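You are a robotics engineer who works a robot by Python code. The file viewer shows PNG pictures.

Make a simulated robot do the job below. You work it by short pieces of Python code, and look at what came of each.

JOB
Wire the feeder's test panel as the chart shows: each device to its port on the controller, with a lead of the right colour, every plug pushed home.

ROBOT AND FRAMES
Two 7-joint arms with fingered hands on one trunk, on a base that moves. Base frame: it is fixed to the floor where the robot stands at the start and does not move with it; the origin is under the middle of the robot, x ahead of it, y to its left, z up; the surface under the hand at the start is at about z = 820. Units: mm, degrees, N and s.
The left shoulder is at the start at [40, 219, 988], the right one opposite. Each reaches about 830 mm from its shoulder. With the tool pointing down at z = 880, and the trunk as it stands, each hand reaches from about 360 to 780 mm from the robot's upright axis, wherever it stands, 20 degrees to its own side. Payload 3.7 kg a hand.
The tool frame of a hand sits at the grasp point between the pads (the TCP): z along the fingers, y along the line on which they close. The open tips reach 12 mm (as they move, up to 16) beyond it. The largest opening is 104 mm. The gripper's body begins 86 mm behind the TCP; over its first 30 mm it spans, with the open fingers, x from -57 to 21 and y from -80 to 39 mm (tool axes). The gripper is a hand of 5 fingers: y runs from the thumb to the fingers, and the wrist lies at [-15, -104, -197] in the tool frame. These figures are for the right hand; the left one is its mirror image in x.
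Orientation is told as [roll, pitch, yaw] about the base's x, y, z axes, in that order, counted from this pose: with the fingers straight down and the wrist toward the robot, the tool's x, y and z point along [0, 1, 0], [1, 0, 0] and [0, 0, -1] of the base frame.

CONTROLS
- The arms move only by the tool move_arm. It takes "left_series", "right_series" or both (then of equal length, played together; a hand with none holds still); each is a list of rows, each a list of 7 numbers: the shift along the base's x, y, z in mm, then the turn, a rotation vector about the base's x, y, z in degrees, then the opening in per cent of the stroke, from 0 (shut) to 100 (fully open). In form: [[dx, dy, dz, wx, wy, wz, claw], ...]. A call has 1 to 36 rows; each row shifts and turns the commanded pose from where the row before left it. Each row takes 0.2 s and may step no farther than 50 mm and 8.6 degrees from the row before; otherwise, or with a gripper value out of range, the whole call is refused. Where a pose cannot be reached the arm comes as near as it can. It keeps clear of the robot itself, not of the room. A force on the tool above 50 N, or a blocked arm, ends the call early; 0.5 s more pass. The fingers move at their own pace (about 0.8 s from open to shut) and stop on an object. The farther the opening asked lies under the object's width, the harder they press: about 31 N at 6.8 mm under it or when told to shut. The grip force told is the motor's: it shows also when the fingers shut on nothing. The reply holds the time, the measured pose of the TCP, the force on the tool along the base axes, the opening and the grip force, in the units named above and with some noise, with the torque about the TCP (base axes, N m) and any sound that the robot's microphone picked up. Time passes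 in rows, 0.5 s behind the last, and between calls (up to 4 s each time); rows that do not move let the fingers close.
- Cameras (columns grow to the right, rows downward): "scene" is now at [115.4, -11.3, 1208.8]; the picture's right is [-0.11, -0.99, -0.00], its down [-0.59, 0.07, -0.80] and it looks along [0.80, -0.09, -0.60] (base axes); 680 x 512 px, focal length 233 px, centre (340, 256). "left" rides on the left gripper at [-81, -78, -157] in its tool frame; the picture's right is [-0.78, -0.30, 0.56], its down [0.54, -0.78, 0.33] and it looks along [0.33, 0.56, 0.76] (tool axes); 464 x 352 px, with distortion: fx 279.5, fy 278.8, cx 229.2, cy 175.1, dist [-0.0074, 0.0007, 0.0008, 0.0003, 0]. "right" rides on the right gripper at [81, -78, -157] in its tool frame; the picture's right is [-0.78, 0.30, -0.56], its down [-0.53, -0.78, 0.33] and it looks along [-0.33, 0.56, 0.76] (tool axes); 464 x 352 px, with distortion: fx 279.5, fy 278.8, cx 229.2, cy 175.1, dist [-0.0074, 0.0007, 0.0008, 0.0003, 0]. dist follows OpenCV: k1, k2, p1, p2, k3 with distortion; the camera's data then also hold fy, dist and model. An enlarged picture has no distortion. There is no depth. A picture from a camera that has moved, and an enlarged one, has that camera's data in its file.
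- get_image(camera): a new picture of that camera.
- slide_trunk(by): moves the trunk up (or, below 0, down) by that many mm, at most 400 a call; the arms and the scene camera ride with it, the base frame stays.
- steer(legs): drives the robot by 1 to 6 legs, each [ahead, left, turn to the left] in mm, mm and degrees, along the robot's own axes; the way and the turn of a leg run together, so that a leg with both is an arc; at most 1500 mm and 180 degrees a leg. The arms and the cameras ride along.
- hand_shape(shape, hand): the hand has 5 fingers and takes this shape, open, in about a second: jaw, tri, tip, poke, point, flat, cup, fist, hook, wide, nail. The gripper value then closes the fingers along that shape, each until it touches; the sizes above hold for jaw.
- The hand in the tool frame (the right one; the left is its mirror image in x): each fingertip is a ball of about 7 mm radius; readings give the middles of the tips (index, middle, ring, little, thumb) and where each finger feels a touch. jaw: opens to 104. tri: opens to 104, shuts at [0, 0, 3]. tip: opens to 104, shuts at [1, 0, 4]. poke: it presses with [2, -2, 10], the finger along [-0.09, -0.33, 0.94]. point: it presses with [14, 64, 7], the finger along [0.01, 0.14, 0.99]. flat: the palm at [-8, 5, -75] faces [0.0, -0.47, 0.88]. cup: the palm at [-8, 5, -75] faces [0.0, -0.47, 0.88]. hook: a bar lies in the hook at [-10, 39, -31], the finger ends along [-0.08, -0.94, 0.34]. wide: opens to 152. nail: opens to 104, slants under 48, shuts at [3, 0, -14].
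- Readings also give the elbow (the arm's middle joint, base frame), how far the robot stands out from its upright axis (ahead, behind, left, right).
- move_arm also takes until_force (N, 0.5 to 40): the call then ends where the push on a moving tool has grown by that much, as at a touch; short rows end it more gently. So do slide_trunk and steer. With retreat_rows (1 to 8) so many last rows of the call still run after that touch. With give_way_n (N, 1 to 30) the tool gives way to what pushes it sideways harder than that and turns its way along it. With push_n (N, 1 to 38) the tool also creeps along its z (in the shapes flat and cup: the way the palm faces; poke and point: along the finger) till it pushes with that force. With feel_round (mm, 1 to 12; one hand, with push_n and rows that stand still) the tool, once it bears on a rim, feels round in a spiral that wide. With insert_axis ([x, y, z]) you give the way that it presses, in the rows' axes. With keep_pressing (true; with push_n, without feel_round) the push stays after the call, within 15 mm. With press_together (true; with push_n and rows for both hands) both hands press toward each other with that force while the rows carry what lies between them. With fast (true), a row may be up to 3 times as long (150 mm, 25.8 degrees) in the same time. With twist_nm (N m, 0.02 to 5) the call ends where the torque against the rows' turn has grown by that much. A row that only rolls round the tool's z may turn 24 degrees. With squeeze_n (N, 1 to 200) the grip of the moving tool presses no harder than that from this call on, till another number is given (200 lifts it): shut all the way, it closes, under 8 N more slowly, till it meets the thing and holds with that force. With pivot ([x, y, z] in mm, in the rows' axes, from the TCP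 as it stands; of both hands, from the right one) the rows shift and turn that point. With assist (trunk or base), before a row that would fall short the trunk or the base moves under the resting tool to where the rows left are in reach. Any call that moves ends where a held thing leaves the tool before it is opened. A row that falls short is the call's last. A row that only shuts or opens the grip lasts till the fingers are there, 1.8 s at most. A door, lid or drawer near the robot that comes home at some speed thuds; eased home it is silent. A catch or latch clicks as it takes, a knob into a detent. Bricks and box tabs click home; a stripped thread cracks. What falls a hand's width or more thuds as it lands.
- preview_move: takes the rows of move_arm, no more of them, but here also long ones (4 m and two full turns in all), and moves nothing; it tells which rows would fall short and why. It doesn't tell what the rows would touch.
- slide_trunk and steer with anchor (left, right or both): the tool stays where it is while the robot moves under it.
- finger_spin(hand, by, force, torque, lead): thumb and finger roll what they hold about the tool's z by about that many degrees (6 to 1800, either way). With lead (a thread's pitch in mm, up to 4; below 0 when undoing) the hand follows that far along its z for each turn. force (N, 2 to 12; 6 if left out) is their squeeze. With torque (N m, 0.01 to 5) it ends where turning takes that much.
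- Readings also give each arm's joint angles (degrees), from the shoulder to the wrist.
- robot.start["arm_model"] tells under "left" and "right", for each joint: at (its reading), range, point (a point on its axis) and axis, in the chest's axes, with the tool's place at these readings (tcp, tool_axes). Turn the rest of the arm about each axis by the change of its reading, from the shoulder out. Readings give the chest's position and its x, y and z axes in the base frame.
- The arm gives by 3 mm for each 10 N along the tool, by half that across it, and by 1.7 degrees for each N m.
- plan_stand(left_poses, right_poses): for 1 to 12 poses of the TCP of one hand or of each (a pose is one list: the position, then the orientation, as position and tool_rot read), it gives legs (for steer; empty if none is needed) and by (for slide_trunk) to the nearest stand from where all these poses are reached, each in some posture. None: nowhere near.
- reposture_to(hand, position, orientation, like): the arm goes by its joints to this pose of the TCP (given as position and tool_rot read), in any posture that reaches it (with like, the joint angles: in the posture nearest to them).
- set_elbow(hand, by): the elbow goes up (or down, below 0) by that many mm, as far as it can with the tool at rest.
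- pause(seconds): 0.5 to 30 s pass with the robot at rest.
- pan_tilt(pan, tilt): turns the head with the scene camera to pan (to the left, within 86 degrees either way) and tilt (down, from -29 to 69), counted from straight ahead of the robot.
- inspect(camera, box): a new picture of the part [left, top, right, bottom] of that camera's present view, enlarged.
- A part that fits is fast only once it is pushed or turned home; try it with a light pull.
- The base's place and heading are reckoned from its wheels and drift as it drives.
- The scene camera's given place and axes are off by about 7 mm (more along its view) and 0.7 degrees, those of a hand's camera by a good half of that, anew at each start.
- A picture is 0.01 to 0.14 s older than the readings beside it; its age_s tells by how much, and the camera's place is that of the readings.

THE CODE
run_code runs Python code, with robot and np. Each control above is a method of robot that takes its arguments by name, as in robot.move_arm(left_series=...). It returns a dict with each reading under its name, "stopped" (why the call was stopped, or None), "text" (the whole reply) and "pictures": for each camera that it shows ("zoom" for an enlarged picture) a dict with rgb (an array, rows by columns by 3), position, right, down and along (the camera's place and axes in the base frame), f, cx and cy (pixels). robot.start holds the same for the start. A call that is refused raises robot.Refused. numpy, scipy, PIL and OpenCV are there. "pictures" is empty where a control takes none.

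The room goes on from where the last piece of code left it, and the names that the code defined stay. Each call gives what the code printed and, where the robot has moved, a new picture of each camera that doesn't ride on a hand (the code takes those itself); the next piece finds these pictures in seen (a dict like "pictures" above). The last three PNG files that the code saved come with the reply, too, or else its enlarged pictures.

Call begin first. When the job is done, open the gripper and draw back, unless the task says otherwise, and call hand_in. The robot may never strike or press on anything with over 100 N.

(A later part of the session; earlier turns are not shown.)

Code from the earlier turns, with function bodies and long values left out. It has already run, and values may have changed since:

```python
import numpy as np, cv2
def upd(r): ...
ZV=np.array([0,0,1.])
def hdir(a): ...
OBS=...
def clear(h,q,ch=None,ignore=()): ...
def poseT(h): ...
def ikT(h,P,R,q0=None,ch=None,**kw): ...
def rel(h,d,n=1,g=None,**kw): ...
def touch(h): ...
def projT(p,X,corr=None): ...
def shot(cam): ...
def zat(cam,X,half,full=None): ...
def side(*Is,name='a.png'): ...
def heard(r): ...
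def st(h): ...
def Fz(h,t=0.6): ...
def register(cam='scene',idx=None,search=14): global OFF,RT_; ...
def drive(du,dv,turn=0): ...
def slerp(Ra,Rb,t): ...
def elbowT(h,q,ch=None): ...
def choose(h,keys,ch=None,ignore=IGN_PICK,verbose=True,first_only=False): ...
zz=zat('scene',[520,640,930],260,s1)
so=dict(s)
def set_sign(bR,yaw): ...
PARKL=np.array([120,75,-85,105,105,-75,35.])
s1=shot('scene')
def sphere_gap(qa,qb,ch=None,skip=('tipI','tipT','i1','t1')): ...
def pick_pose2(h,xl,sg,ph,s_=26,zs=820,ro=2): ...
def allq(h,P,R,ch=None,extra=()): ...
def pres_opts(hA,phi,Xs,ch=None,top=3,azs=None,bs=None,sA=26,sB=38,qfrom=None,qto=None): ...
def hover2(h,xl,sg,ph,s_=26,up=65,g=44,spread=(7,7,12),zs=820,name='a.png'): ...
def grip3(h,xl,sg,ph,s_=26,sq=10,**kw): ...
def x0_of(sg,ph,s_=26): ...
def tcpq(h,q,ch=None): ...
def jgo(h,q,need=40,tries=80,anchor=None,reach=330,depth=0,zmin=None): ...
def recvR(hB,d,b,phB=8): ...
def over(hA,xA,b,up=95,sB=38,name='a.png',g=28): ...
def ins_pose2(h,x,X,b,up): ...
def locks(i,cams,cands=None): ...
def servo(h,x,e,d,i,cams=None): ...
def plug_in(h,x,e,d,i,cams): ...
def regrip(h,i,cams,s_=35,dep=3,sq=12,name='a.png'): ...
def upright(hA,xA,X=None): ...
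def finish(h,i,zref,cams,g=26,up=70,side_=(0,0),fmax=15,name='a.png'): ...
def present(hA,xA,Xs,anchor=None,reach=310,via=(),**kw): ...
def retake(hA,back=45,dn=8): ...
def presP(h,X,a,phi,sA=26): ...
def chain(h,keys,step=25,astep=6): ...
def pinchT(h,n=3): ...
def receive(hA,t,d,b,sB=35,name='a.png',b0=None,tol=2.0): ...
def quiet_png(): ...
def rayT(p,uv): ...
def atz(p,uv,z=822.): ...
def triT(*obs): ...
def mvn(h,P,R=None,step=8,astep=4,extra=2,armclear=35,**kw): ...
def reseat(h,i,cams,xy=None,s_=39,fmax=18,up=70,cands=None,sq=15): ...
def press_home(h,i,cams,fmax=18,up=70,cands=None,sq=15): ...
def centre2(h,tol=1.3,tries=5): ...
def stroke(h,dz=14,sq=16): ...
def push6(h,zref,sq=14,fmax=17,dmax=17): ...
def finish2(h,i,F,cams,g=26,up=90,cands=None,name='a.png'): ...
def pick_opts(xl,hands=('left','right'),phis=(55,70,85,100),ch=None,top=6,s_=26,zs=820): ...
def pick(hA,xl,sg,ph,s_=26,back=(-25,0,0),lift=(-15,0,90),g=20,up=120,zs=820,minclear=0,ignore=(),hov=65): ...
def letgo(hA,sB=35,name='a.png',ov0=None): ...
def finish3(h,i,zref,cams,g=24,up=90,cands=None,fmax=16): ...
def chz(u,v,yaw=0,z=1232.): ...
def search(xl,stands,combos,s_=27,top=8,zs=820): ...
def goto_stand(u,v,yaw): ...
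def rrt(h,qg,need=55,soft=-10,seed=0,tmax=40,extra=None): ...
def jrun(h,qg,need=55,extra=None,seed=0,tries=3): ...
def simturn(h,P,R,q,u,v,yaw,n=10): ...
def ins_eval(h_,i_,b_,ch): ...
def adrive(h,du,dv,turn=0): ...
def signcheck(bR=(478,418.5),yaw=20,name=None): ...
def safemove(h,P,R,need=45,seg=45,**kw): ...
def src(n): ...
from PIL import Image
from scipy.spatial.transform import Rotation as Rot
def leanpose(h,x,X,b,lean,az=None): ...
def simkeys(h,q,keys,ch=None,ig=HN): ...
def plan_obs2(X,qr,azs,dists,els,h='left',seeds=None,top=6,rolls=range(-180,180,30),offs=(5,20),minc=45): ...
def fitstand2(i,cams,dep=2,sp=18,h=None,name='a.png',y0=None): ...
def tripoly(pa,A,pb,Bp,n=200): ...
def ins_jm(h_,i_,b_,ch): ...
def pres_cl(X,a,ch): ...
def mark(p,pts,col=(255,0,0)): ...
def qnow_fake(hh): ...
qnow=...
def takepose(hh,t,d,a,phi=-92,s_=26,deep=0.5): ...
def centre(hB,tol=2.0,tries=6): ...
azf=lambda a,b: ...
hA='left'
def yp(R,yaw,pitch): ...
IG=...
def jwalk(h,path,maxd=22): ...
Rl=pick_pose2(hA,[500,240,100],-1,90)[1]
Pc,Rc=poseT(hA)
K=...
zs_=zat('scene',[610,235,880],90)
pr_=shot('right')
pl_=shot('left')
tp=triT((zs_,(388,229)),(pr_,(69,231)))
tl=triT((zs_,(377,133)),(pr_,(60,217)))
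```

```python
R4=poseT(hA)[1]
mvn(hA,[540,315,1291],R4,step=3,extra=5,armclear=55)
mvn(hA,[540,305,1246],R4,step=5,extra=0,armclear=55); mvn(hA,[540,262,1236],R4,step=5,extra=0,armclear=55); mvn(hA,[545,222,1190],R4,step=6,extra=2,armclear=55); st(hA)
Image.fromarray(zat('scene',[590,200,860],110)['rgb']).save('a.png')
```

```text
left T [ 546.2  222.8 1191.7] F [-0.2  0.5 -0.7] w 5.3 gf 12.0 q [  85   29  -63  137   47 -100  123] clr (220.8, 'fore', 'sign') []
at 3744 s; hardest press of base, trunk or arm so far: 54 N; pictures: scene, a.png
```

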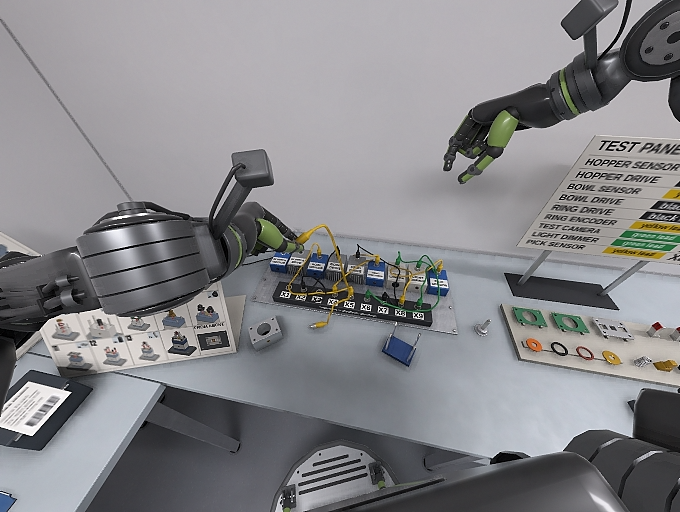

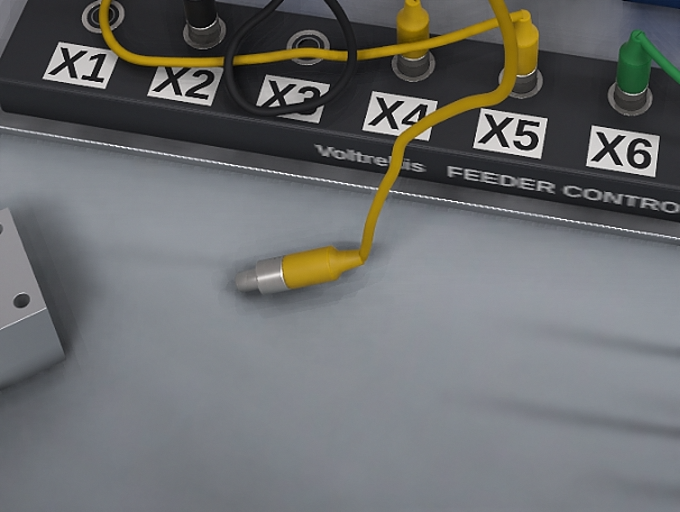

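```python
Rl=pick_pose2(hA,[500,240,100],-1,88)[1]
for P_,R_ in [([555,190,1120],slerp(R4,Rl,0.5)),([540,160,1030],slerp(R4,Rl,0.85)),([512,165,940],Rl),([508,195,860],Rl)]:
    mvn(hA,P_,R_,step=10,astep=3,extra=0,armclear=55)
r=rel(hA,[0,0,-30],n=10,until_force=2.5); st(hA)
rel(hA,[0,0,0],g=24); rel(hA,[0,0,90],n=6); mvn(hA,[540,240,1050],Rl,step=20,armclear=55); st(hA)
z=zat('left',[540,150,825],150); Image.fromarray(z['rgb']).resize((928,708)).save('a.png')
```

```text
left T [506.8 194.3 832.4] F [-1.2 -0.2  1.1] w 5.4 gf 11.8 q [  66   20 -108  116   22  -79   98] clr (4.0, 'tipI', 'table') []
left T [ 539.1  240.9 1051.2] F [ 0.3 -0.4 -0.3] w 26.1 gf 0.1 q [ 89  28 -84 124  58 -89  84] clr (176.1, 'c3', 'sign') []
at 3763 s; hardest press of base, trunk or arm so far: 54 N; pictures: scene, a.png
```

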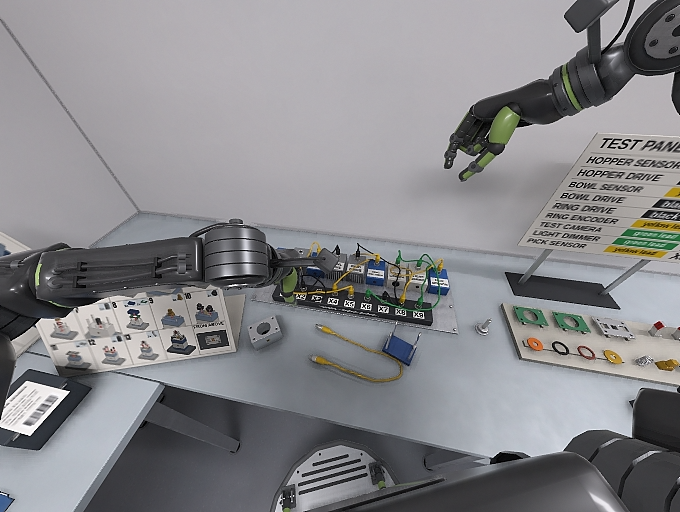

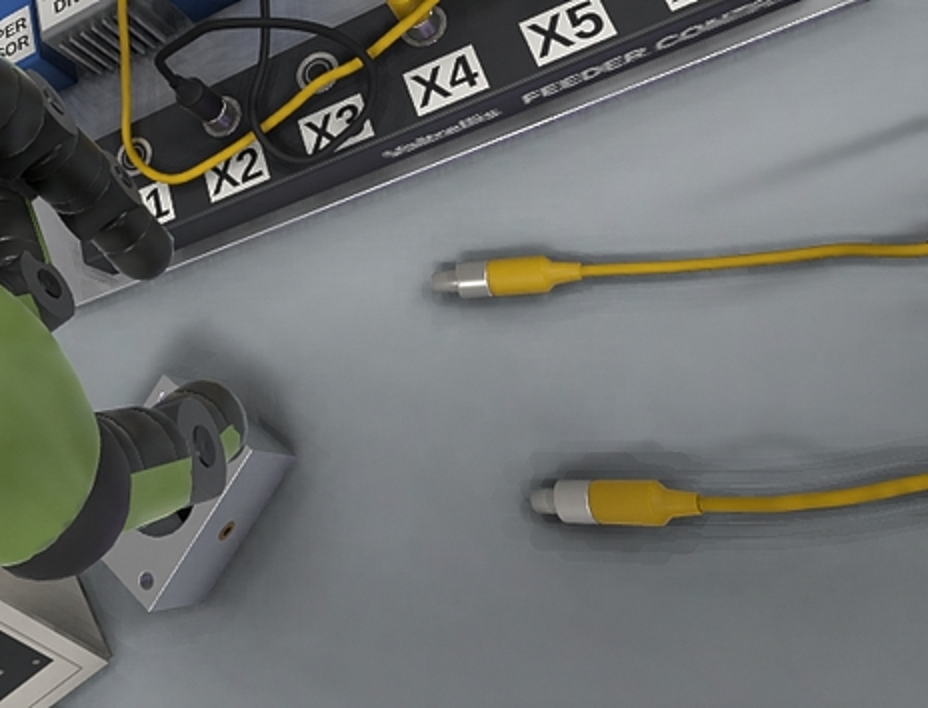

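```python
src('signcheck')
for k in ('side','printer','sign','signleg','signbase'): print(k,np.round(OBS[k][0]),OBS[k][1])
jrun('left',PARKL,need=80)
upd(robot.pan_tilt(pan=35,tilt=45))
p=zat('scene',[[330,820,820],[660,480,820],[480,880,1080],[628,473,1080],[200,640,820]],30)
def signpts(bR,yaw):
    Rz=Rot.from_euler('z',yaw,degrees=True).as_matrix(); b=np.array([bR[0],bR[1],820.])
    return [b+Rz@np.array(v,float) for v in [(0,0,0),(0,426,0),(193,0,0),(160,0,260),(160,426,260)]]
I=mark(p,signpts((478,418.5),20)); p2=dict(p); p2['rgb']=np.array(I); mark(p2,signpts((449.7,487.2),0),(0,255,0)).resize((1020,768)).save('a.png')
```

```text
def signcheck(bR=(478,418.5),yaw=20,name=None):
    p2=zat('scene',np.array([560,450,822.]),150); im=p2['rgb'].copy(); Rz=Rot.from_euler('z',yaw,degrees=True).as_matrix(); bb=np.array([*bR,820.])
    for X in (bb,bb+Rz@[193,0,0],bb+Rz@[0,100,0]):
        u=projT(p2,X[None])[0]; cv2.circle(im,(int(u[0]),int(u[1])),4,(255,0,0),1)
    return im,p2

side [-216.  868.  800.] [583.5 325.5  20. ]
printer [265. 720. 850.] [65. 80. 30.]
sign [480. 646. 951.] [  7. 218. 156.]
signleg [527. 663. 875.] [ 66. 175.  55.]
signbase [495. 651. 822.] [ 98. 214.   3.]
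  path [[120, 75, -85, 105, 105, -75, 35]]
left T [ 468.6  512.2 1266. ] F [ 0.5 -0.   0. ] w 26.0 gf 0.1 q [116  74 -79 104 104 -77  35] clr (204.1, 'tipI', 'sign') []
at 3767 s; hardest press of base, trunk or arm so far: 54 N; pictures: scene, a.png
```

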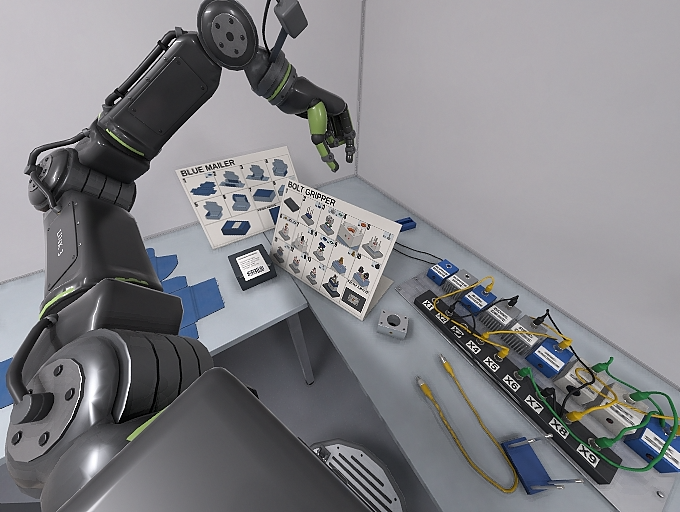

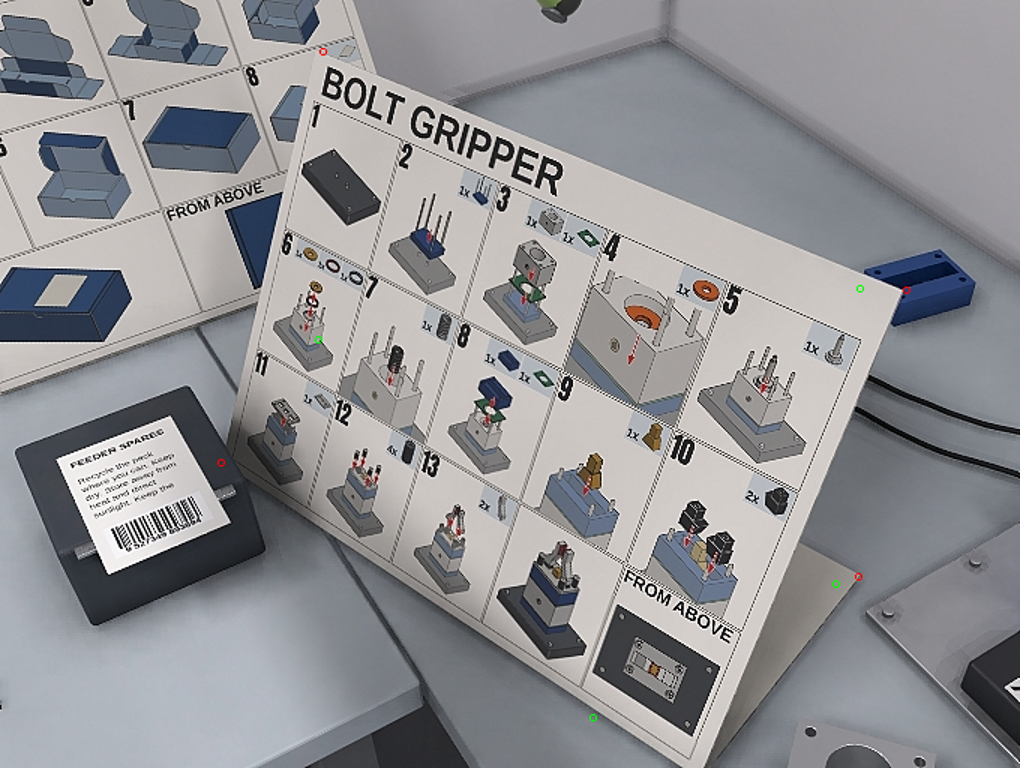

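```python
def signP(bR,yaw,y,hh=35,off=0):
    Rz=Rot.from_euler('z',yaw,degrees=True).as_matrix(); n=np.array([-0.852,0,0.524])
    return np.array([bR[0],bR[1],820.])+Rz@(np.array([hh*160/260,y,hh])+n*(7+off))
def pushR(az,tilt):
    z=hdir(az)*np.sin(np.radians(tilt))-ZV*np.cos(np.radians(tilt)); y=hdir(az)*np.cos(np.radians(tilt))+ZV*np.sin(np.radians(tilt)); return np.array([np.cross(y,z),y,z]).T
A0=signP((478,418.5),20,256); A1=signP((449.7,487.2),0,256); print(A0,A1)
for az,tl in ((40,25),(30,30),(20,35)):
    Rq=pushR(az,tl); Ct=np.array([0,0,4.])
    keys=[(A0+[-30,-25,220]-Rq@Ct,Rq),(A0+[-20,-15,20]-Rq@Ct,Rq),(A0-Rq@Ct,Rq),(A1-Rq@Ct,Rq)]
    q=choose('left',keys,verbose=True)
    if q is not None:
        o=simkeys('left',q,keys[:3],ig=['sign','signleg','signbase']); print(o)
        qq=np.array(o[-1][0],float); print('   ',clear('left',qq,ignore=[(n,k) for n in ('tipI','tipT','i1','t1') for k in ('sign','signleg','signbase')]))
print('printer now',atz(p,(95/1.5,625/1.5),820),atz(p,(265/1.5,548/1.5),820))
```

```text
[405.1 664.4 858.7] [465.3 743.2 858.7]
choose 62 [  6 130 -36 136   1 -37 130] -> [ 14  67 -36  89   0 -29  80] jm,j6,cl,dj (8, 29, 65, 12)
choose 62 [ 84 106 -88 136  33 -51  70] -> [  77   73 -120   89  -17  -33  125] jm,j6,cl,dj (8, 33, 65, 15)
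[([-12, 86, -31, 117, -20, -46, 113], np.float64(0.0), 9, (22.6, 't1', 'printer')), ([-7, 78, -31, 110, -18, -42, 104], np.float64(0.0), 30, (21.6, 't2', 'printer'))]
    (8.8, 'i2', 'sign')
choose 54 [ 66 112 -79 133  21 -29  77] -> [  82   72 -130   85  -49  -30  153] jm,j6,cl,dj (11, 29, 49, 18)
choose 54 [ 53 114 -70 133  13 -27  88] -> [  68   75 -112   85  -48  -26  146] jm,j6,cl,dj (11, 26, 49, 16)
[([79, 90, -129, 113, -44, -40, 133], np.float64(0.0), 12, (16.5, 't1', 'printer')), ([78, 83, -130, 106, -45, -41, 139], np.float64(0.0), 17, (10.7, 't2', 'printer'))]
    (11.7, 't2', 'printer')
choose 45 [ 29 120 -61 128 126  21 -24] -> [ 33  74 -70  77  83  19   0] jm,j6,cl,dj (16, 19, 32, 16)
choose 43 [ 40 118 -67 128 135  16 -37] -> [ 48  75 -90  77  89  24  -1] jm,j6,cl,dj (16, 16, 32, 14)
[([22, 90, -75, 107, 108, 37, -25], np.float64(0.0), 17, (10.2, 't2', 'printer')), ([23, 85, -74, 100, 106, 34, -24], np.float64(0.0), 41, (-0.3, 't2', 'printer'))]
    (0.4, 't2', 'printer')
printer now [211.4 719.8 820. ] [329.6 722.9 820. ]
at 3767 s; hardest press of base, trunk or arm so far: 54 N; pictures: none, as the robot has not moved
```

```python
p0=dict(robot.start['pictures']['scene']); p0['cam']='scene'
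pts=[[211.4,719.8,820],[329.6,722.9,820]]
print(projT(p0,np.array(pts)))
cands=[(k,v) for k,v in globals().items() if isinstance(v,dict) and 'rgb' in v and 'position' in v]
for k,v in cands:
    try:
        v2=dict(v); v2.setdefault('cam','scene'); uv=projT(v2,np.array(pts)); H,W=v['rgb'].shape[:2]
        if (uv>0).all() and (uv[:,0]<W).all() and (uv[:,1]<H).all(): print(k,v['rgb'].shape,np.round(v['position']),round(v['f']),np.round(uv))
    except Exception as ex: pass
import glob; print(len(glob.glob('*.png')), sorted(glob.glob('*.png'))[:20])
mark(p0,pts).save('a.png')
```

```text
[[-175.8  441.7]
 [ -60.6  360.9]]
p (512, 680, 3) [ 253.  127. 1435.] 791 [[ 63. 417.]
 [177. 365.]]
zz (512, 680, 3) [ 330.   96. 1430.] 738 [[ 50. 456.]
 [166. 383.]]
p2 (512, 680, 3) [ 253.  127. 1435.] 791 [[ 63. 417.]
 [177. 365.]]
s1 (512, 680, 3) [ 317.   96. 1423.] 233 [[199. 266.]
 [234. 247.]]
so (512, 680, 3) [ 204.   53. 1437.] 233 [[ 14. 473.]
 [ 63. 404.]]
p6 (354, 464, 3) [ 632.  123. 1018.] 989 [[289. 147.]
 [189.  27.]]
6 ['a.png', 'b.png', 'c.png', 'd.png', 'e.png', 'zlow.png']
at 3767 s; hardest press of base, trunk or arm so far: 54 N; pictures: a.png
```

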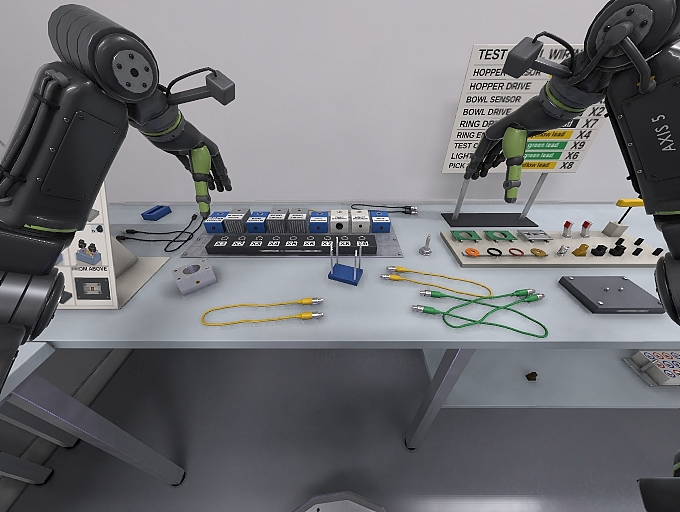

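```python
Is=[]
for v in (zz,s1,so):
    v2=dict(v); v2.setdefault('cam','scene'); Is.append(mark(v2,pts+signpts((449.7,487.2),0)))
side(*Is,name='a.png')
```

```text
at 3767 s; hardest press of base, trunk or arm so far: 54 N; pictures: none, as the robot has not moved
```

View a.png

```text
The path a.png is not an absolute path, it should start with `/`. Maybe you meant /a.png?
```

```python
Is[0].save('b.png'); Is[1].save('c.png'); Is[2].save('d.png'); print([I.size for I in Is])
```

```text
[(680, 512), (680, 512), (680, 512)]
at 3767 s; hardest press of base, trunk or arm so far: 54 N; pictures: b.png, c.png, d.png
```

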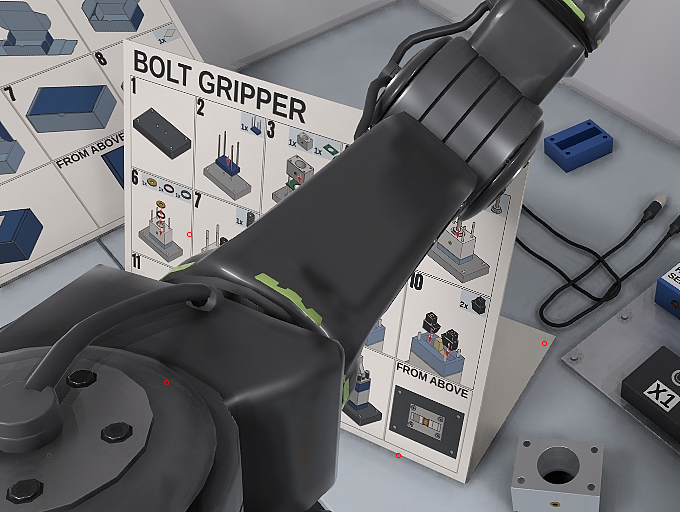

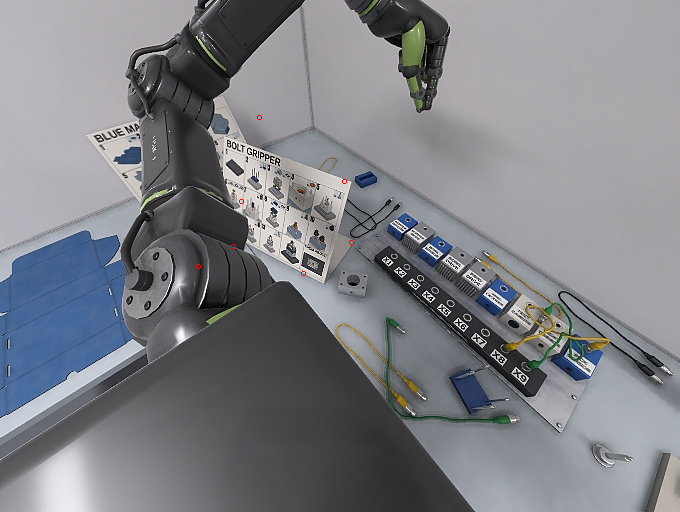

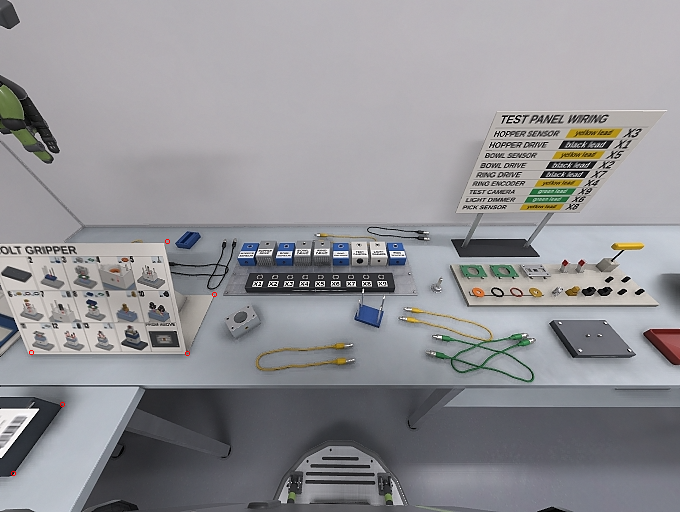

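```python
OBS['printer']=(np.array([270,790,850.]),np.array([62,72,30.]),np.eye(3))
Rq=pushR(30,33); keys=[(A0+[-35,-35,220]-Rq@Ct,Rq),(A0+[-22,-18,15]-Rq@Ct,Rq),(A0-Rq@Ct,Rq),(A1-Rq@Ct,Rq)]
q=choose('left',keys,verbose=True); print(simkeys('left',q,keys[:3],ig=['sign','signleg','signbase']))
qq=ikT('left',*keys[2],q)[0]; print(clear('left',qq,ignore=[(n,k) for n in ('tipI','tipT','i1','t1') for k in ('sign','signleg','signbase')]),clear('left',q))
path=rrt('left',q,need=60); print([np.round(k).astype(int).tolist() for k in path])
```

```text
choose 56 [ 58 115 -76 136   2 -29  96] -> [  70   74 -117   84  -53  -31  153] jm,j6,cl,dj (8, 29, 57, 16)
choose 56 [ 45 116 -68 136  -6 -29 108] -> [ 56  75 -98  84 -53 -28 147] jm,j6,cl,dj (8, 28, 57, 13)
[([64, 88, -117, 112, -50, -45, 138], np.float64(0.0), 9, (36.6, 'tipT', 'table')), ([64, 83, -117, 105, -50, -43, 141], np.float64(0.0), 30, (21.6, 'tipT', 'table'))]
(16.6, 'i2', 'sign') (138.5, 'tipI', 'sign')
[[58, 115, -76, 136, 2, -29, 96]]
at 3767 s; hardest press of base, trunk or arm so far: 54 N; pictures: none, as the robot has not moved
```

```python
rel('left',[0,0,0],g=0,n=4,squeeze_n=15)
if jwalk('left',path):
    mvn('left',A0+[-28,-25,100]-Rq@Ct,Rq,step=15,armclear=40); mvn('left',A0+[-16,-10,3]-Rq@Ct,Rq,step=10,armclear=40); st('left')
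    r=rel('left',hdir(20)*30,n=10,until_force=3); Pt0=poseT('left')[0]; print('touch at',Pt0+Rq@Ct-A0,r['stopped'],touch('left'))
    if r['stopped']:
        r=rel('left',(A1-A0)*0.36,n=12,until_force=25); print(r['stopped'],heard(r)); st('left')
p=zat('scene',[[400,700,820],[660,480,820],[480,880,1080],[628,473,1080],[478,418,820]],30)
I=mark(p,signpts((478,418.5),20)); p2=dict(p); p2['rgb']=np.array(I); mark(p2,signpts((449.7,487.2),0),(0,255,0)).resize((1020,768)).save('a.png')
```

```text
left T [ 367.7  627.1 1081.9] F [ 0.5 -0.9  0.4] w 0.0 gf 14.3 q [ 59 115 -77 136   3 -29  95] clr (141.7, 'tipI', 'sign') []
Traceback (most recent call last):
  File "code556", line 3, in <module>
    mvn('left',A0+[-28,-25,100]-Rq@Ct,Rq,step=15,armclear=40); mvn('left',A0+[-16,-10,3]-Rq@Ct,Rq,step=10,armclear=40); st('left')
                                                               ~~~^^^^^^^^^^^^^^^^^^^^^^^^^^^^^^^^^^^^^^^^^^^^^^^^^^^^
  File "code48", line 19, in mvp
    if sim['clear'][0]<minclear or (not force and (sim['err']>2 or sim['jm']<2 or sim['dj']>50)): raise RuntimeError('not run: '+ss)
                                                                                                  ^^^^^^^^^^^^^^^^^^^^^^^^^^^^^^^^^^
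RuntimeError: not run: sim err 0.0 jm 21 dj 2 (2.3, 'tipI', 'sign') [  63   85 -118  108  -51  -45  141]
at 3777 s; hardest press of base, trunk or arm so far: 54 N; pictures: scene
```

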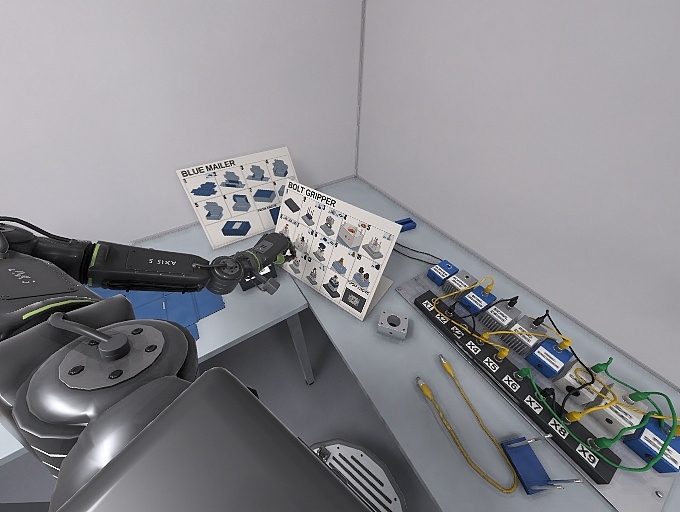

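```python
mvn('left',A0+[-24,-10,3]-Rq@Ct,Rq,step=10,armclear=40); st('left')
r=rel('left',hdir(20)*39,n=13,until_force=3); Pt0=poseT('left')[0]; print('touch at',Pt0+Rq@Ct-A0,r['stopped'],touch('left'))
if r['stopped']:
    r=rel('left',(A1-A0)*0.36,n=12,until_force=25); print(r['stopped'],heard(r)); st('left')
def signview(cur,name='a.png'):
    p=zat('scene',[[400,700,820],[660,480,820],[480,880,1080],[628,473,1080],[478,418,820]],30)
    I=mark(p,signpts(*cur)); p2=dict(p); p2['rgb']=np.array(I); mark(p2,signpts((449.7,487.2),0),(0,255,0)).resize((1020,768)).save(name); return p
p=signview(((478,418.5),20))
```

```text
left T [378.6 654.2 865.3] F [-0.3  0.3 -0.3] w 0.0 gf 15.2 q [  62   87 -117  109  -54  -45  143] clr (10.7, 'tipI', 'sign') []
touch at [12.7  3.9  5. ] None None
at 3782 s; hardest press of base, trunk or arm so far: 54 N; pictures: scene, a.png
```

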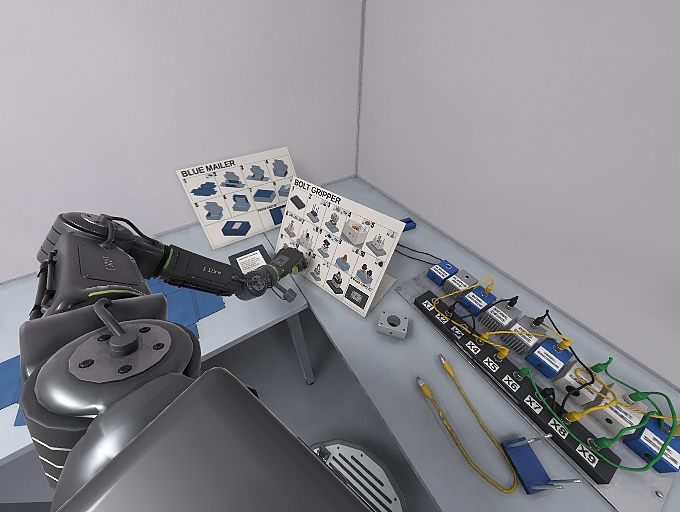

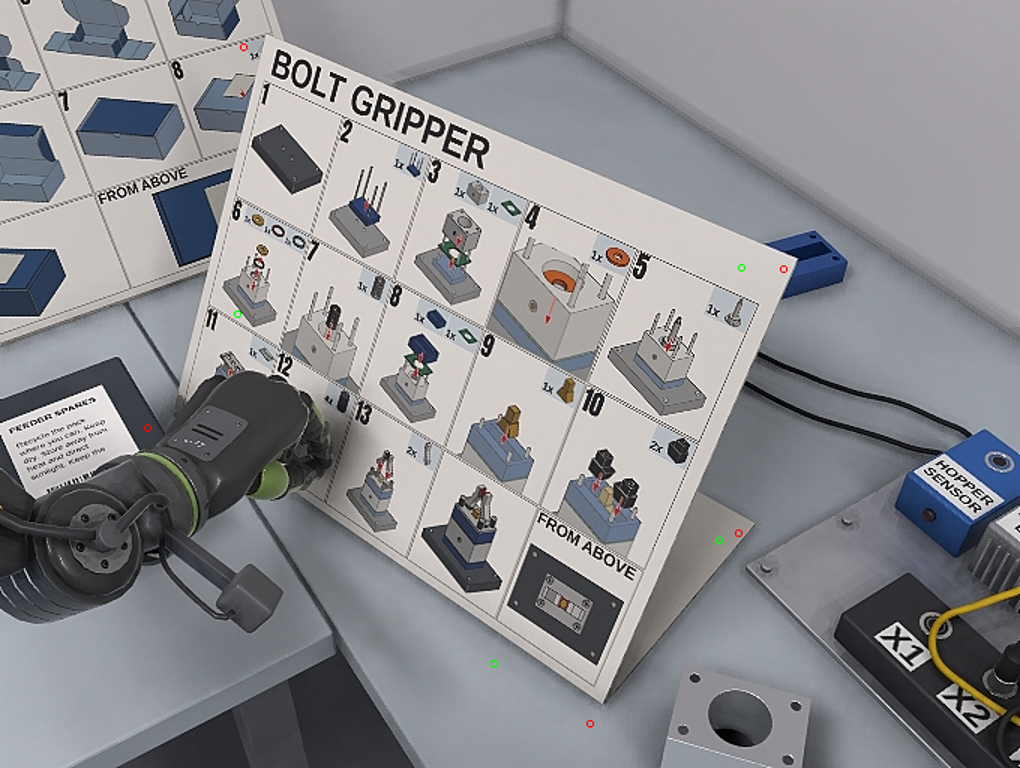

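```python
from scipy.optimize import least_squares
def signfit(p,obs,x0):
    def f(y):
        uv=projT(p,np.array(signpts(y[:2],y[2]))); return np.concatenate([uv[k]-np.array(o)/1.5 for k,o in obs.items()])
    s=least_squares(f,x0); y=s.x; Rz=Rot.from_euler('z',y[2],degrees=True).as_matrix(); c=np.r_[y[:2],0]+Rz@[96,213,0]
    print('sign',np.round(y,1),'res',np.round(s.fun,1),'centre err',np.round(c[:2]-[545.7,700.2],1)); set_sign(y[:2],y[2]); return y
ys=signfit(p,{0:(603,702),2:(755,525),3:(803,261),4:(265,36)},[495,425,19])
Pt=poseT('left')[0]+Rq@Ct; Rz=Rot.from_euler('z',ys[2],degrees=True).as_matrix(); loc=Rz.T@(Pt-[ys[0],ys[1],820]); print('finger in sign frame',loc,'target',np.array([449.7,487.2,820])+loc-Pt); print(Fz('left',1))
```

```text
sign [492.5 423.5  19.2] res [ 0.7  2.9 -1.3 -1.4 -1.  -2.   1.9  0.9] centre err [-32.7 -44. ]
finger in sign frame [ 10.  255.8  43.6] target [41.9 74.7  0. ]
[-0.3  0.1  1.3]
at 3783 s; hardest press of base, trunk or arm so far: 54 N; pictures: scene
```

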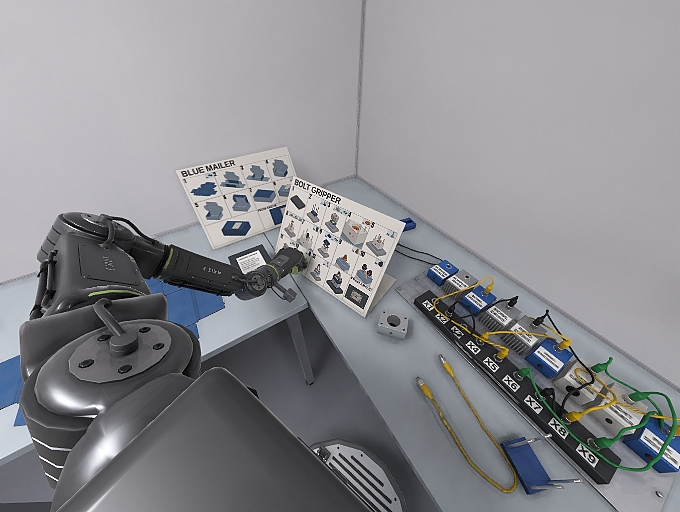

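```python
r=rel('left',np.array([41.9,74.7,0])*0.42,n=12,until_force=15); print(r['stopped'],heard(r)); st('left'); p=signview((ys[:2],ys[2]))
```

```text
None []
left T [432.2 697.7 864.9] F [ 0.3 -0.4  1.3] w 0.0 gf 15.1 q [  64   80 -112   97  -51  -36  144] clr (-15.8, 'i1', 'sign') []
at 3786 s; hardest press of base, trunk or arm so far: 54 N; pictures: scene, a.png
```

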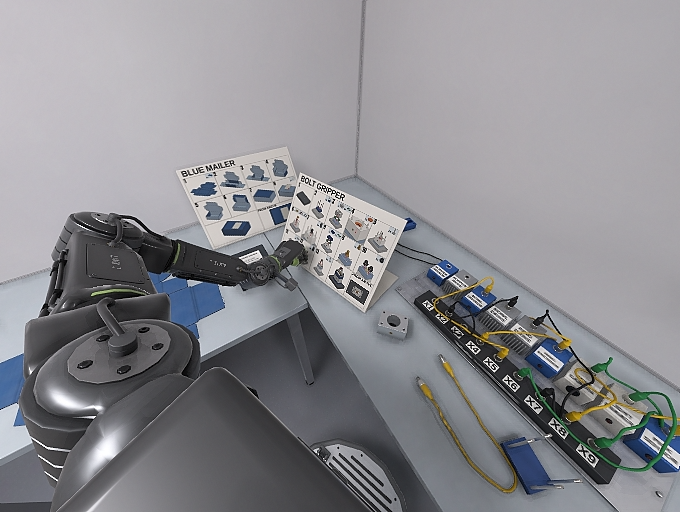

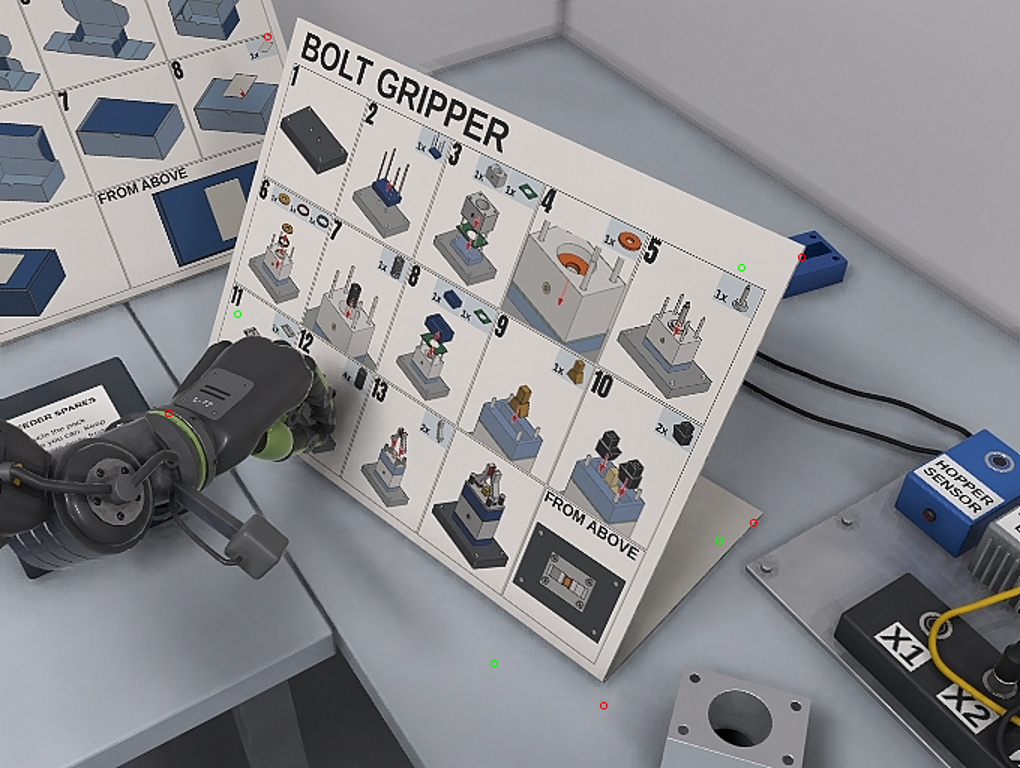

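```python
ys=signfit(p,{0:(603,680),2:(763,513),3:(808,247),4:(298,18)},ys)
rel('left',hdir(200)*40+ZV*15,n=4); mvn('left',A0+[-28,-25,110]-Rq@Ct,Rq,step=15,armclear=40); mvn('left',A0+[-25,-35,230]-Rq@Ct,Rq,step=20,armclear=40); jrun('left',PARKL,need=80)
def edgeP(bR,yaw,off=0,hh=30):
    Rz=Rot.from_euler('z',yaw,degrees=True).as_matrix(); return np.array([bR[0],bR[1],820.])+Rz@np.array([hh*160/260+2,-6-off,hh])
E0=edgeP(ys[:2],ys[2]); E1=edgeP((449.7,487.2),0); print(E0,E1)
for b_ in (0,15,30):
    Re=recvR('right',-ZV,b_,0); keys=[(E0+[0,-30,200]-Re@Ct,Re),(edgeP(ys[:2],ys[2],18)-Re@Ct,Re),(E0-Re@Ct,Re),(E1-Re@Ct,Re)]
    q=choose('right',keys,verbose=True)
    if q is not None: print(b_,simkeys('right',q,keys[:2],ig=[]), sphere_gap(qnow('left'),q))
```

```text
sign [502.  437.8  16.4] res [-0.2  1.9 -1.5 -1.2  0.4 -1.5  1.2  1.1] centre err [-11.8 -31. ]
  path [[120, 75, -85, 105, 105, -75, 35]]
left T [ 464.4  514.6 1269.8] F [ 0.7 -0.5  0.4] w 0.0 gf 14.9 q [116  75 -79 105 104 -77  35] clr (231.6, 'tipI', 'sign') []
[523.3 437.8 850. ] [470.2 481.2 850. ]
at 3794 s; hardest press of base, trunk or arm so far: 54 N; pictures: scene
```

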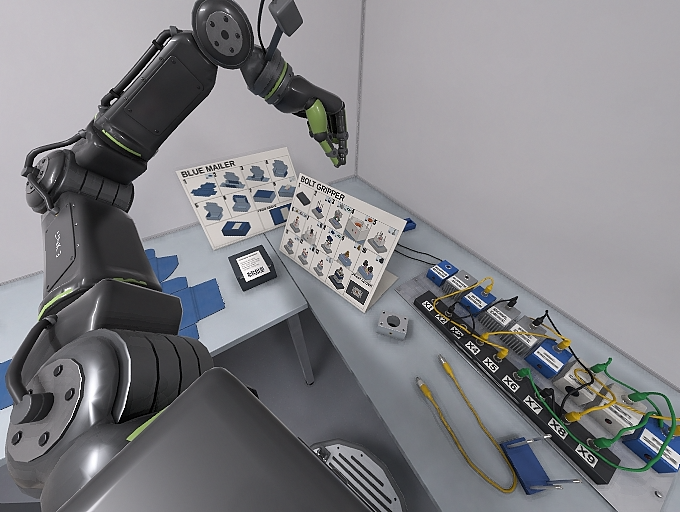

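```python
for st_ in [(200,120,22),(220,150,35),(200,120,45),(240,160,45)]:
    ch=chz(*st_)
    for b_ in (15,35,55):
        Re=recvR('right',-ZV,b_,0); keys=[(E0+[0,-30,200]-Re@Ct,Re),(edgeP(ys[:2],ys[2],18)-Re@Ct,Re),(E0-Re@Ct,Re),(E1-Re@Ct,Re)]
        q=choose('right',keys,ch=ch,verbose=False)
        print(st_,b_,None if q is None else (np.round(q).astype(int),simkeys('right',q,keys[:2],ch,ig=[]),simkeys('right',q,[keys[0],keys[3]],ch,ig=['sign','signleg','signbase'])[0][:3],sphere_gap(qnow('left'),q,ch)))
```

```text
(200, 120, 22) 15 None
(200, 120, 22) 35 (array([ 85,  -3, -82, 100,  49, -97,  84]), [([67, -5, -101, 86, 30, -78, 90], np.float64(0.0), 18, (-8.8, 'i2', 'sign'))], ([66, -20, -102, 72, 31, -78, 91], np.float64(0.0), 3), (118, 'tipT', 'cam'))
(200, 120, 22) 55 (array([ 86,   3, -83, 102,  54, -82,  67]), [([68, 1, -100, 89, 32, -64, 70], np.float64(0.0), 24, (-15.7, 'i2', 'sign'))], ([67, -14, -102, 77, 33, -66, 73], np.float64(0.0), 9), (154, 'tipT', 'cam'))
(220, 150, 35) 15 (array([  95,    5,  -91,  111,   63, -109,  121]), [([76, 1, -111, 98, 42, -93, 127], np.float64(0.0), 8, (2.8, 'i3', 'sign'))], ([75, -14, -110, 83, 46, -93, 126], np.float64(0.0), 7), (140, 'tipT', 'cam'))
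(220, 150, 35) 35 (array([ 97,  12, -93, 118,  60, -96, 105]), [([77, 7, -113, 104, 35, -82, 112], np.float64(0.0), 21, (-8.8, 'i2', 'sign'))], ([76, -7, -112, 92, 39, -83, 113], np.float64(0.0), 16), (177, 'tipT', 'cam'))
(220, 150, 35) 55 (array([ 84,  18, -80, 121,  52, -93,  78]), [([64, 17, -98, 107, 25, -74, 81], np.float64(0.0), 23, (-15.7, 'i2', 'sign'))], ([65, 2, -100, 97, 27, -77, 85], np.float64(0.0), 23), (191, 'upper', 'cam'))
(200, 120, 45) 15 (array([ 112,   12, -108,  112,   76,  -93,  128]), [([89, 4, -125, 98, 55, -81, 138], np.float64(0.0), 22, (2.8, 'i3', 'sign'))], ([87, -10, -122, 83, 60, -82, 135], np.float64(0.0), 13), (176, 'tipT', 'cam'))
(200, 120, 45) 35 (array([ 114,   18, -111,  118,   69,  -80,  113]), [([90, 9, -127, 104, 43, -72, 126], np.float64(0.0), 20, (-8.8, 'i2', 'sign'))], ([88, -5, -124, 92, 50, -73, 124], np.float64(0.0), 18), (200, 'tipT', 'cam'))
(200, 120, 45) 55 (array([ 94,  28, -91, 121,  57, -85,  85]), [([73, 24, -106, 108, 29, -70, 92], np.float64(0.0), 23, (-15.7, 'i2', 'sign'))], ([73, 9, -106, 97, 32, -73, 94], np.float64(0.0), 24), (237, 'tipT', 'cam'))
(240, 160, 45) 15 (array([ 117,    9, -109,  121,   82,  -92,  139]), [([93, -1, -130, 108, 57, -82, 151], np.float64(0.0), 17, (2.8, 'i3', 'sign'))], ([91, -14, -126, 93, 65, -83, 147], np.float64(0.0), 9), (189, 'tipT', 'cam'))
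(240, 160, 45) 35 (array([ 105,   19, -100,  128,   66,  -95,  119]), [([83, 12, -121, 114, 37, -85, 128], np.float64(0.0), 16, (-8.8, 'i2', 'sign'))], ([82, -2, -118, 101, 44, -85, 127], np.float64(0.0), 18), (215, 'upper', 'cam'))
(240, 160, 45) 55 (array([ 86,  27, -83, 132,  54, -98,  90]), [([66, 26, -103, 118, 22, -80, 93], np.float64(0.0), 12, (-15.7, 'i2', 'sign'))], ([67, 10, -103, 106, 26, -84, 96], np.float64(0.0), 14), (206, 'upper', 'cam'))
at 3794 s; hardest press of base, trunk or arm so far: 54 N; pictures: none, as the robot has not moved
```

```python
def leanR(h,b,lean,az):
    ax=np.cross(-ZV,hdir(az)); return Rot.from_rotvec(ax*np.radians(lean)).as_matrix()@recvR(h,-ZV,b,0)
for st_ in [(167,71,22),(220,120,22),(220,140,30)]:
    ch=chz(*st_)
    for b_,ln in ((10,22),(10,32),(25,30)):
        Re=leanR('right',b_,ln,100); keys=[(E0+[0,-50,200]-Re@Ct,Re),(edgeP(ys[:2],ys[2],16)-Re@Ct,Re),(E0-Re@Ct,Re),(E1-Re@Ct,Re)]
        q=choose('right',keys,ch=ch,verbose=False)
        if q is None: print(st_,b_,ln,None); continue
        o=simkeys('right',q,keys[:2],ch,ig=['sign','signleg','signbase']); qq=np.array(o[0][0],float); qq=ikT('right',*keys[1],qq,ch)[0]
        print(st_,b_,ln,np.round(q).astype(int),o,clear('right',qq,ch),simkeys('right',q,[keys[0],keys[3]],ch,ig=['sign','signleg','signbase'])[0][2])
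```

```text
(167, 71, 22) 10 22 [ 77  -1 -78  99  36 -96 110] [([60, -7, -94, 77, 19, -73, 115], np.float64(0.0), 16, (9.9, 't1', 'alu'))] (9.9, 't1', 'alu') 2
(167, 71, 22) 10 32 [ 72   4 -78 105  30 -89 115] [([56, -1, -92, 82, 11, -66, 121], np.float64(0.0), 22, (2.6, 'c3', 'alu'))] (2.6, 'c3', 'alu') 8
(167, 71, 22) 25 30 [ 90   8 -95 108  37 -70 119] [([68, -1, -109, 83, 12, -55, 127], np.float64(0.0), 22, (0.6, 't1', 'alu'))] (0.6, 't1', 'alu') 9
(220, 120, 22) 10 22 [ 86   2 -88 115  45 -98 128] [([68, -4, -108, 94, 23, -79, 133], np.float64(0.0), 19, (9.9, 't1', 'alu'))] (9.9, 't1', 'alu') 5
(220, 120, 22) 10 32 [ 88   7 -92 121  39 -90 138] [([68, 0, -112, 98, 15, -73, 144], np.float64(0.0), 23, (2.6, 'c3', 'alu'))] (2.6, 'c3', 'alu') 9
(220, 120, 22) 25 30 [ 82  11 -90 123  31 -85 120] [([63, 5, -108, 99, 5, -67, 128], np.float64(0.0), 22, (0.6, 't1', 'alu'))] (0.6, 't1', 'alu') 14
(220, 140, 30) 10 22 [ 94  12 -94 124  51 -97 139] [([74, 4, -115, 104, 25, -82, 145], np.float64(0.0), 19, (9.9, 't1', 'alu'))] (9.9, 't1', 'alu') 13
(220, 140, 30) 10 32 [ 87  17 -92 130  39 -96 142] [([67, 11, -112, 107, 11, -79, 149], np.float64(0.0), 15, (2.6, 'c3', 'alu'))] (2.6, 'c3', 'alu') 16
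(220, 140, 30) 25 30 [ 80  21 -88 133  30 -92 123] [([61, 16, -107, 108, 1, -73, 131], np.float64(0.0), 13, (0.6, 't1', 'alu'))] (0.6, 't1', 'alu') 14
at 3794 s; hardest press of base, trunk or arm so far: 54 N; pictures: none, as the robot has not moved
```

```python
hh=70; B0=signP(ys[:2],ys[2],395,hh); print(B0)
Rq=pushR(25,32); keys=[(B0+[-45,-25,190]-Rq@Ct,Rq),(B0+[-26,-8,3]-Rq@Ct,Rq),(B0+hdir(15)*85-Rq@Ct,Rq)]
q=choose('left',keys,verbose=True); print(simkeys('left',q,keys,ig=['sign','signleg','signbase']))
qq=ikT('left',*keys[1],q)[0]; print(clear('left',qq),clear('left',qq,ignore=[(n,k) for n in ('tipI','tipT','i1','t1') for k in ('sign','signleg','signbase')]),clear('left',q))
path=rrt('left',q,need=60); print([np.round(k).astype(int).tolist() for k in path])
pf=shot('scene'); print('mailer sign corners',atz(pf,(212,249),820),atz(pf,(275,231),820))
```

```text
[425.9 827.2 893.7]
choose 76 [ 15 109 -44  92  49  11  57] -> [ 56  62 -82  46  23  16  65] jm,j6,cl,dj (38, 10, 77, 21)
choose 76 [  7 113 -41  92  64  15  46] -> [ 52  62 -74  46  12  15  72] jm,j6,cl,dj (34, 13, 77, 24)
[([26, 81, -60, 71, 53, 17, 35], np.float64(0.0), 42, (30.3, 't2', 'printer')), ([56, 62, -83, 46, 25, 16, 64], np.float64(0.0), 44, (40.1, 't2', 'printer'))]
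(9.4, 'tipI', 'sign') (30.3, 't2', 'printer') (127.0, 'tipI', 'sign')
[[15, 109, -44, 92, 49, 11, 57]]
mailer sign corners [163.2 996.2 820. ] [416.2 970.3 820. ]
at 3794 s; hardest press of base, trunk or arm so far: 54 N; pictures: none, as the robot has not moved
```

```python
OBS['mailer']=(np.array([320,1055,950.]),np.array([180,80,135.]),np.eye(3))
for az,tl,hh in ((25,45,90),(5,35,80),(40,25,70),(55,25,70)):
    B0=signP(ys[:2],ys[2],390,hh); Rq=pushR(az,tl); keys=[(B0+[-45,-25,170]-Rq@Ct,Rq),(B0+[-26,-8,3]-Rq@Ct,Rq),(B0+hdir(15)*85-Rq@Ct,Rq)]
    q=choose('left',keys,verbose=True); qq=ikT('left',*keys[1],q)[0]
    print(az,tl,simkeys('left',q,keys,ig=['sign','signleg','signbase']),clear('left',qq,ignore=[(n,k) for n in ('tipI','tipT','i1','t1') for k in ('sign','signleg','signbase')]))
```

```text
choose 72 [ 25 104 -55  93  84  22  16] -> [ 45  60 -68  46  46  24  37] jm,j6,cl,dj (43, 22, 50, 15)
choose 72 [  9 108 -46  93  90  29  15] -> [ 41  59 -58  46  35  22  42] jm,j6,cl,dj (39, 22, 50, 17)
25 45 [([22, 79, -60, 70, 72, 32, 17], np.float64(0.0), 46, (38.9, 't2', 'printer')), ([46, 60, -69, 46, 47, 24, 36], np.float64(0.0), 44, (50.3, 'fore', 'printer'))] (38.9, 't2', 'printer')
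5 35 [([119, 90, -146, 79, 163, -18, -83], np.float64(77.3), 1, (61.2, 'tipT', 'printer')), ([46, 48, -20, 23, 126, -55, -93], np.float64(34.1), 9, (45.9, 't2', 'printer'))] (61.9, 'tipT', 'printer')
choose 75 [ 36 102 -51 100  46 -21  58] -> [ 62  64 -87  59  17 -11  79] jm,j6,cl,dj (44, 11, 92, 23)
choose 75 [ 23 105 -42 100  40 -18  68] -> [ 58  64 -81  59  22 -11  71] jm,j6,cl,dj (42, 11, 92, 23)
40 25 [([37, 83, -68, 83, -13, -15, 109], np.float64(0.0), 45, (40.7, 't1', 'printer')), ([62, 64, -87, 59, 17, -11, 80], np.float64(0.0), 57, (54.0, 't2', 'printer'))] (33.2, 'i2', 'sign')
choose 88 [  4 108 -26 106  27 -36  95] -> [ 34  53 -32  64  11 -35  57] jm,j6,cl,dj (38, 35, 75, 18)
choose 87 [ 17 102 -33 106  30 -40  84] -> [ 38  56 -43  64  11 -34  65] jm,j6,cl,dj (38, 34, 75, 16)
55 25 [([3, 72, -21, 88, 6, -36, 80], np.float64(0.0), 39, (46.4, 't1', 'printer')), ([34, 53, -33, 64, 11, -35, 58], np.float64(0.0), 59, (59.2, 'tipT', 'table'))] (33.6, 'i2', 'sign')
at 3794 s; hardest press of base, trunk or arm so far: 54 N; pictures: none, as the robot has not moved
```

```python
path=rrt('left',q,need=60); print([np.round(k).astype(int).tolist() for k in path])
if jwalk('left',path):
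    mvn('left',B0+[-30,-10,60]-Rq@Ct,Rq,step=15,armclear=40); mvn('left',B0+[-26,-8,3]-Rq@Ct,Rq,step=10,armclear=40); st('left')
    r=rel('left',hdir(18)*27,n=9,until_force=10); r=rel('left',hdir(32)*52,n=17,until_force=12); print(r['stopped'],heard(r)); st('left')
p=signview((ys[:2],ys[2]))
```

```text
[[4, 108, -26, 106, 27, -36, 95]]
left T [ 457.5  656.1 1148. ] F [-1.1 -0.4 -0.6] w 0.0 gf 15.2 q [ 93  87 -77 106  79 -63  56] clr (129.3, 'tipI', 'sign') []
  differs 16 [ 78.  86. -61. 105.  79. -64.  55.]
at 3797 s; hardest press of base, trunk or arm so far: 54 N; pictures: scene, a.png
```

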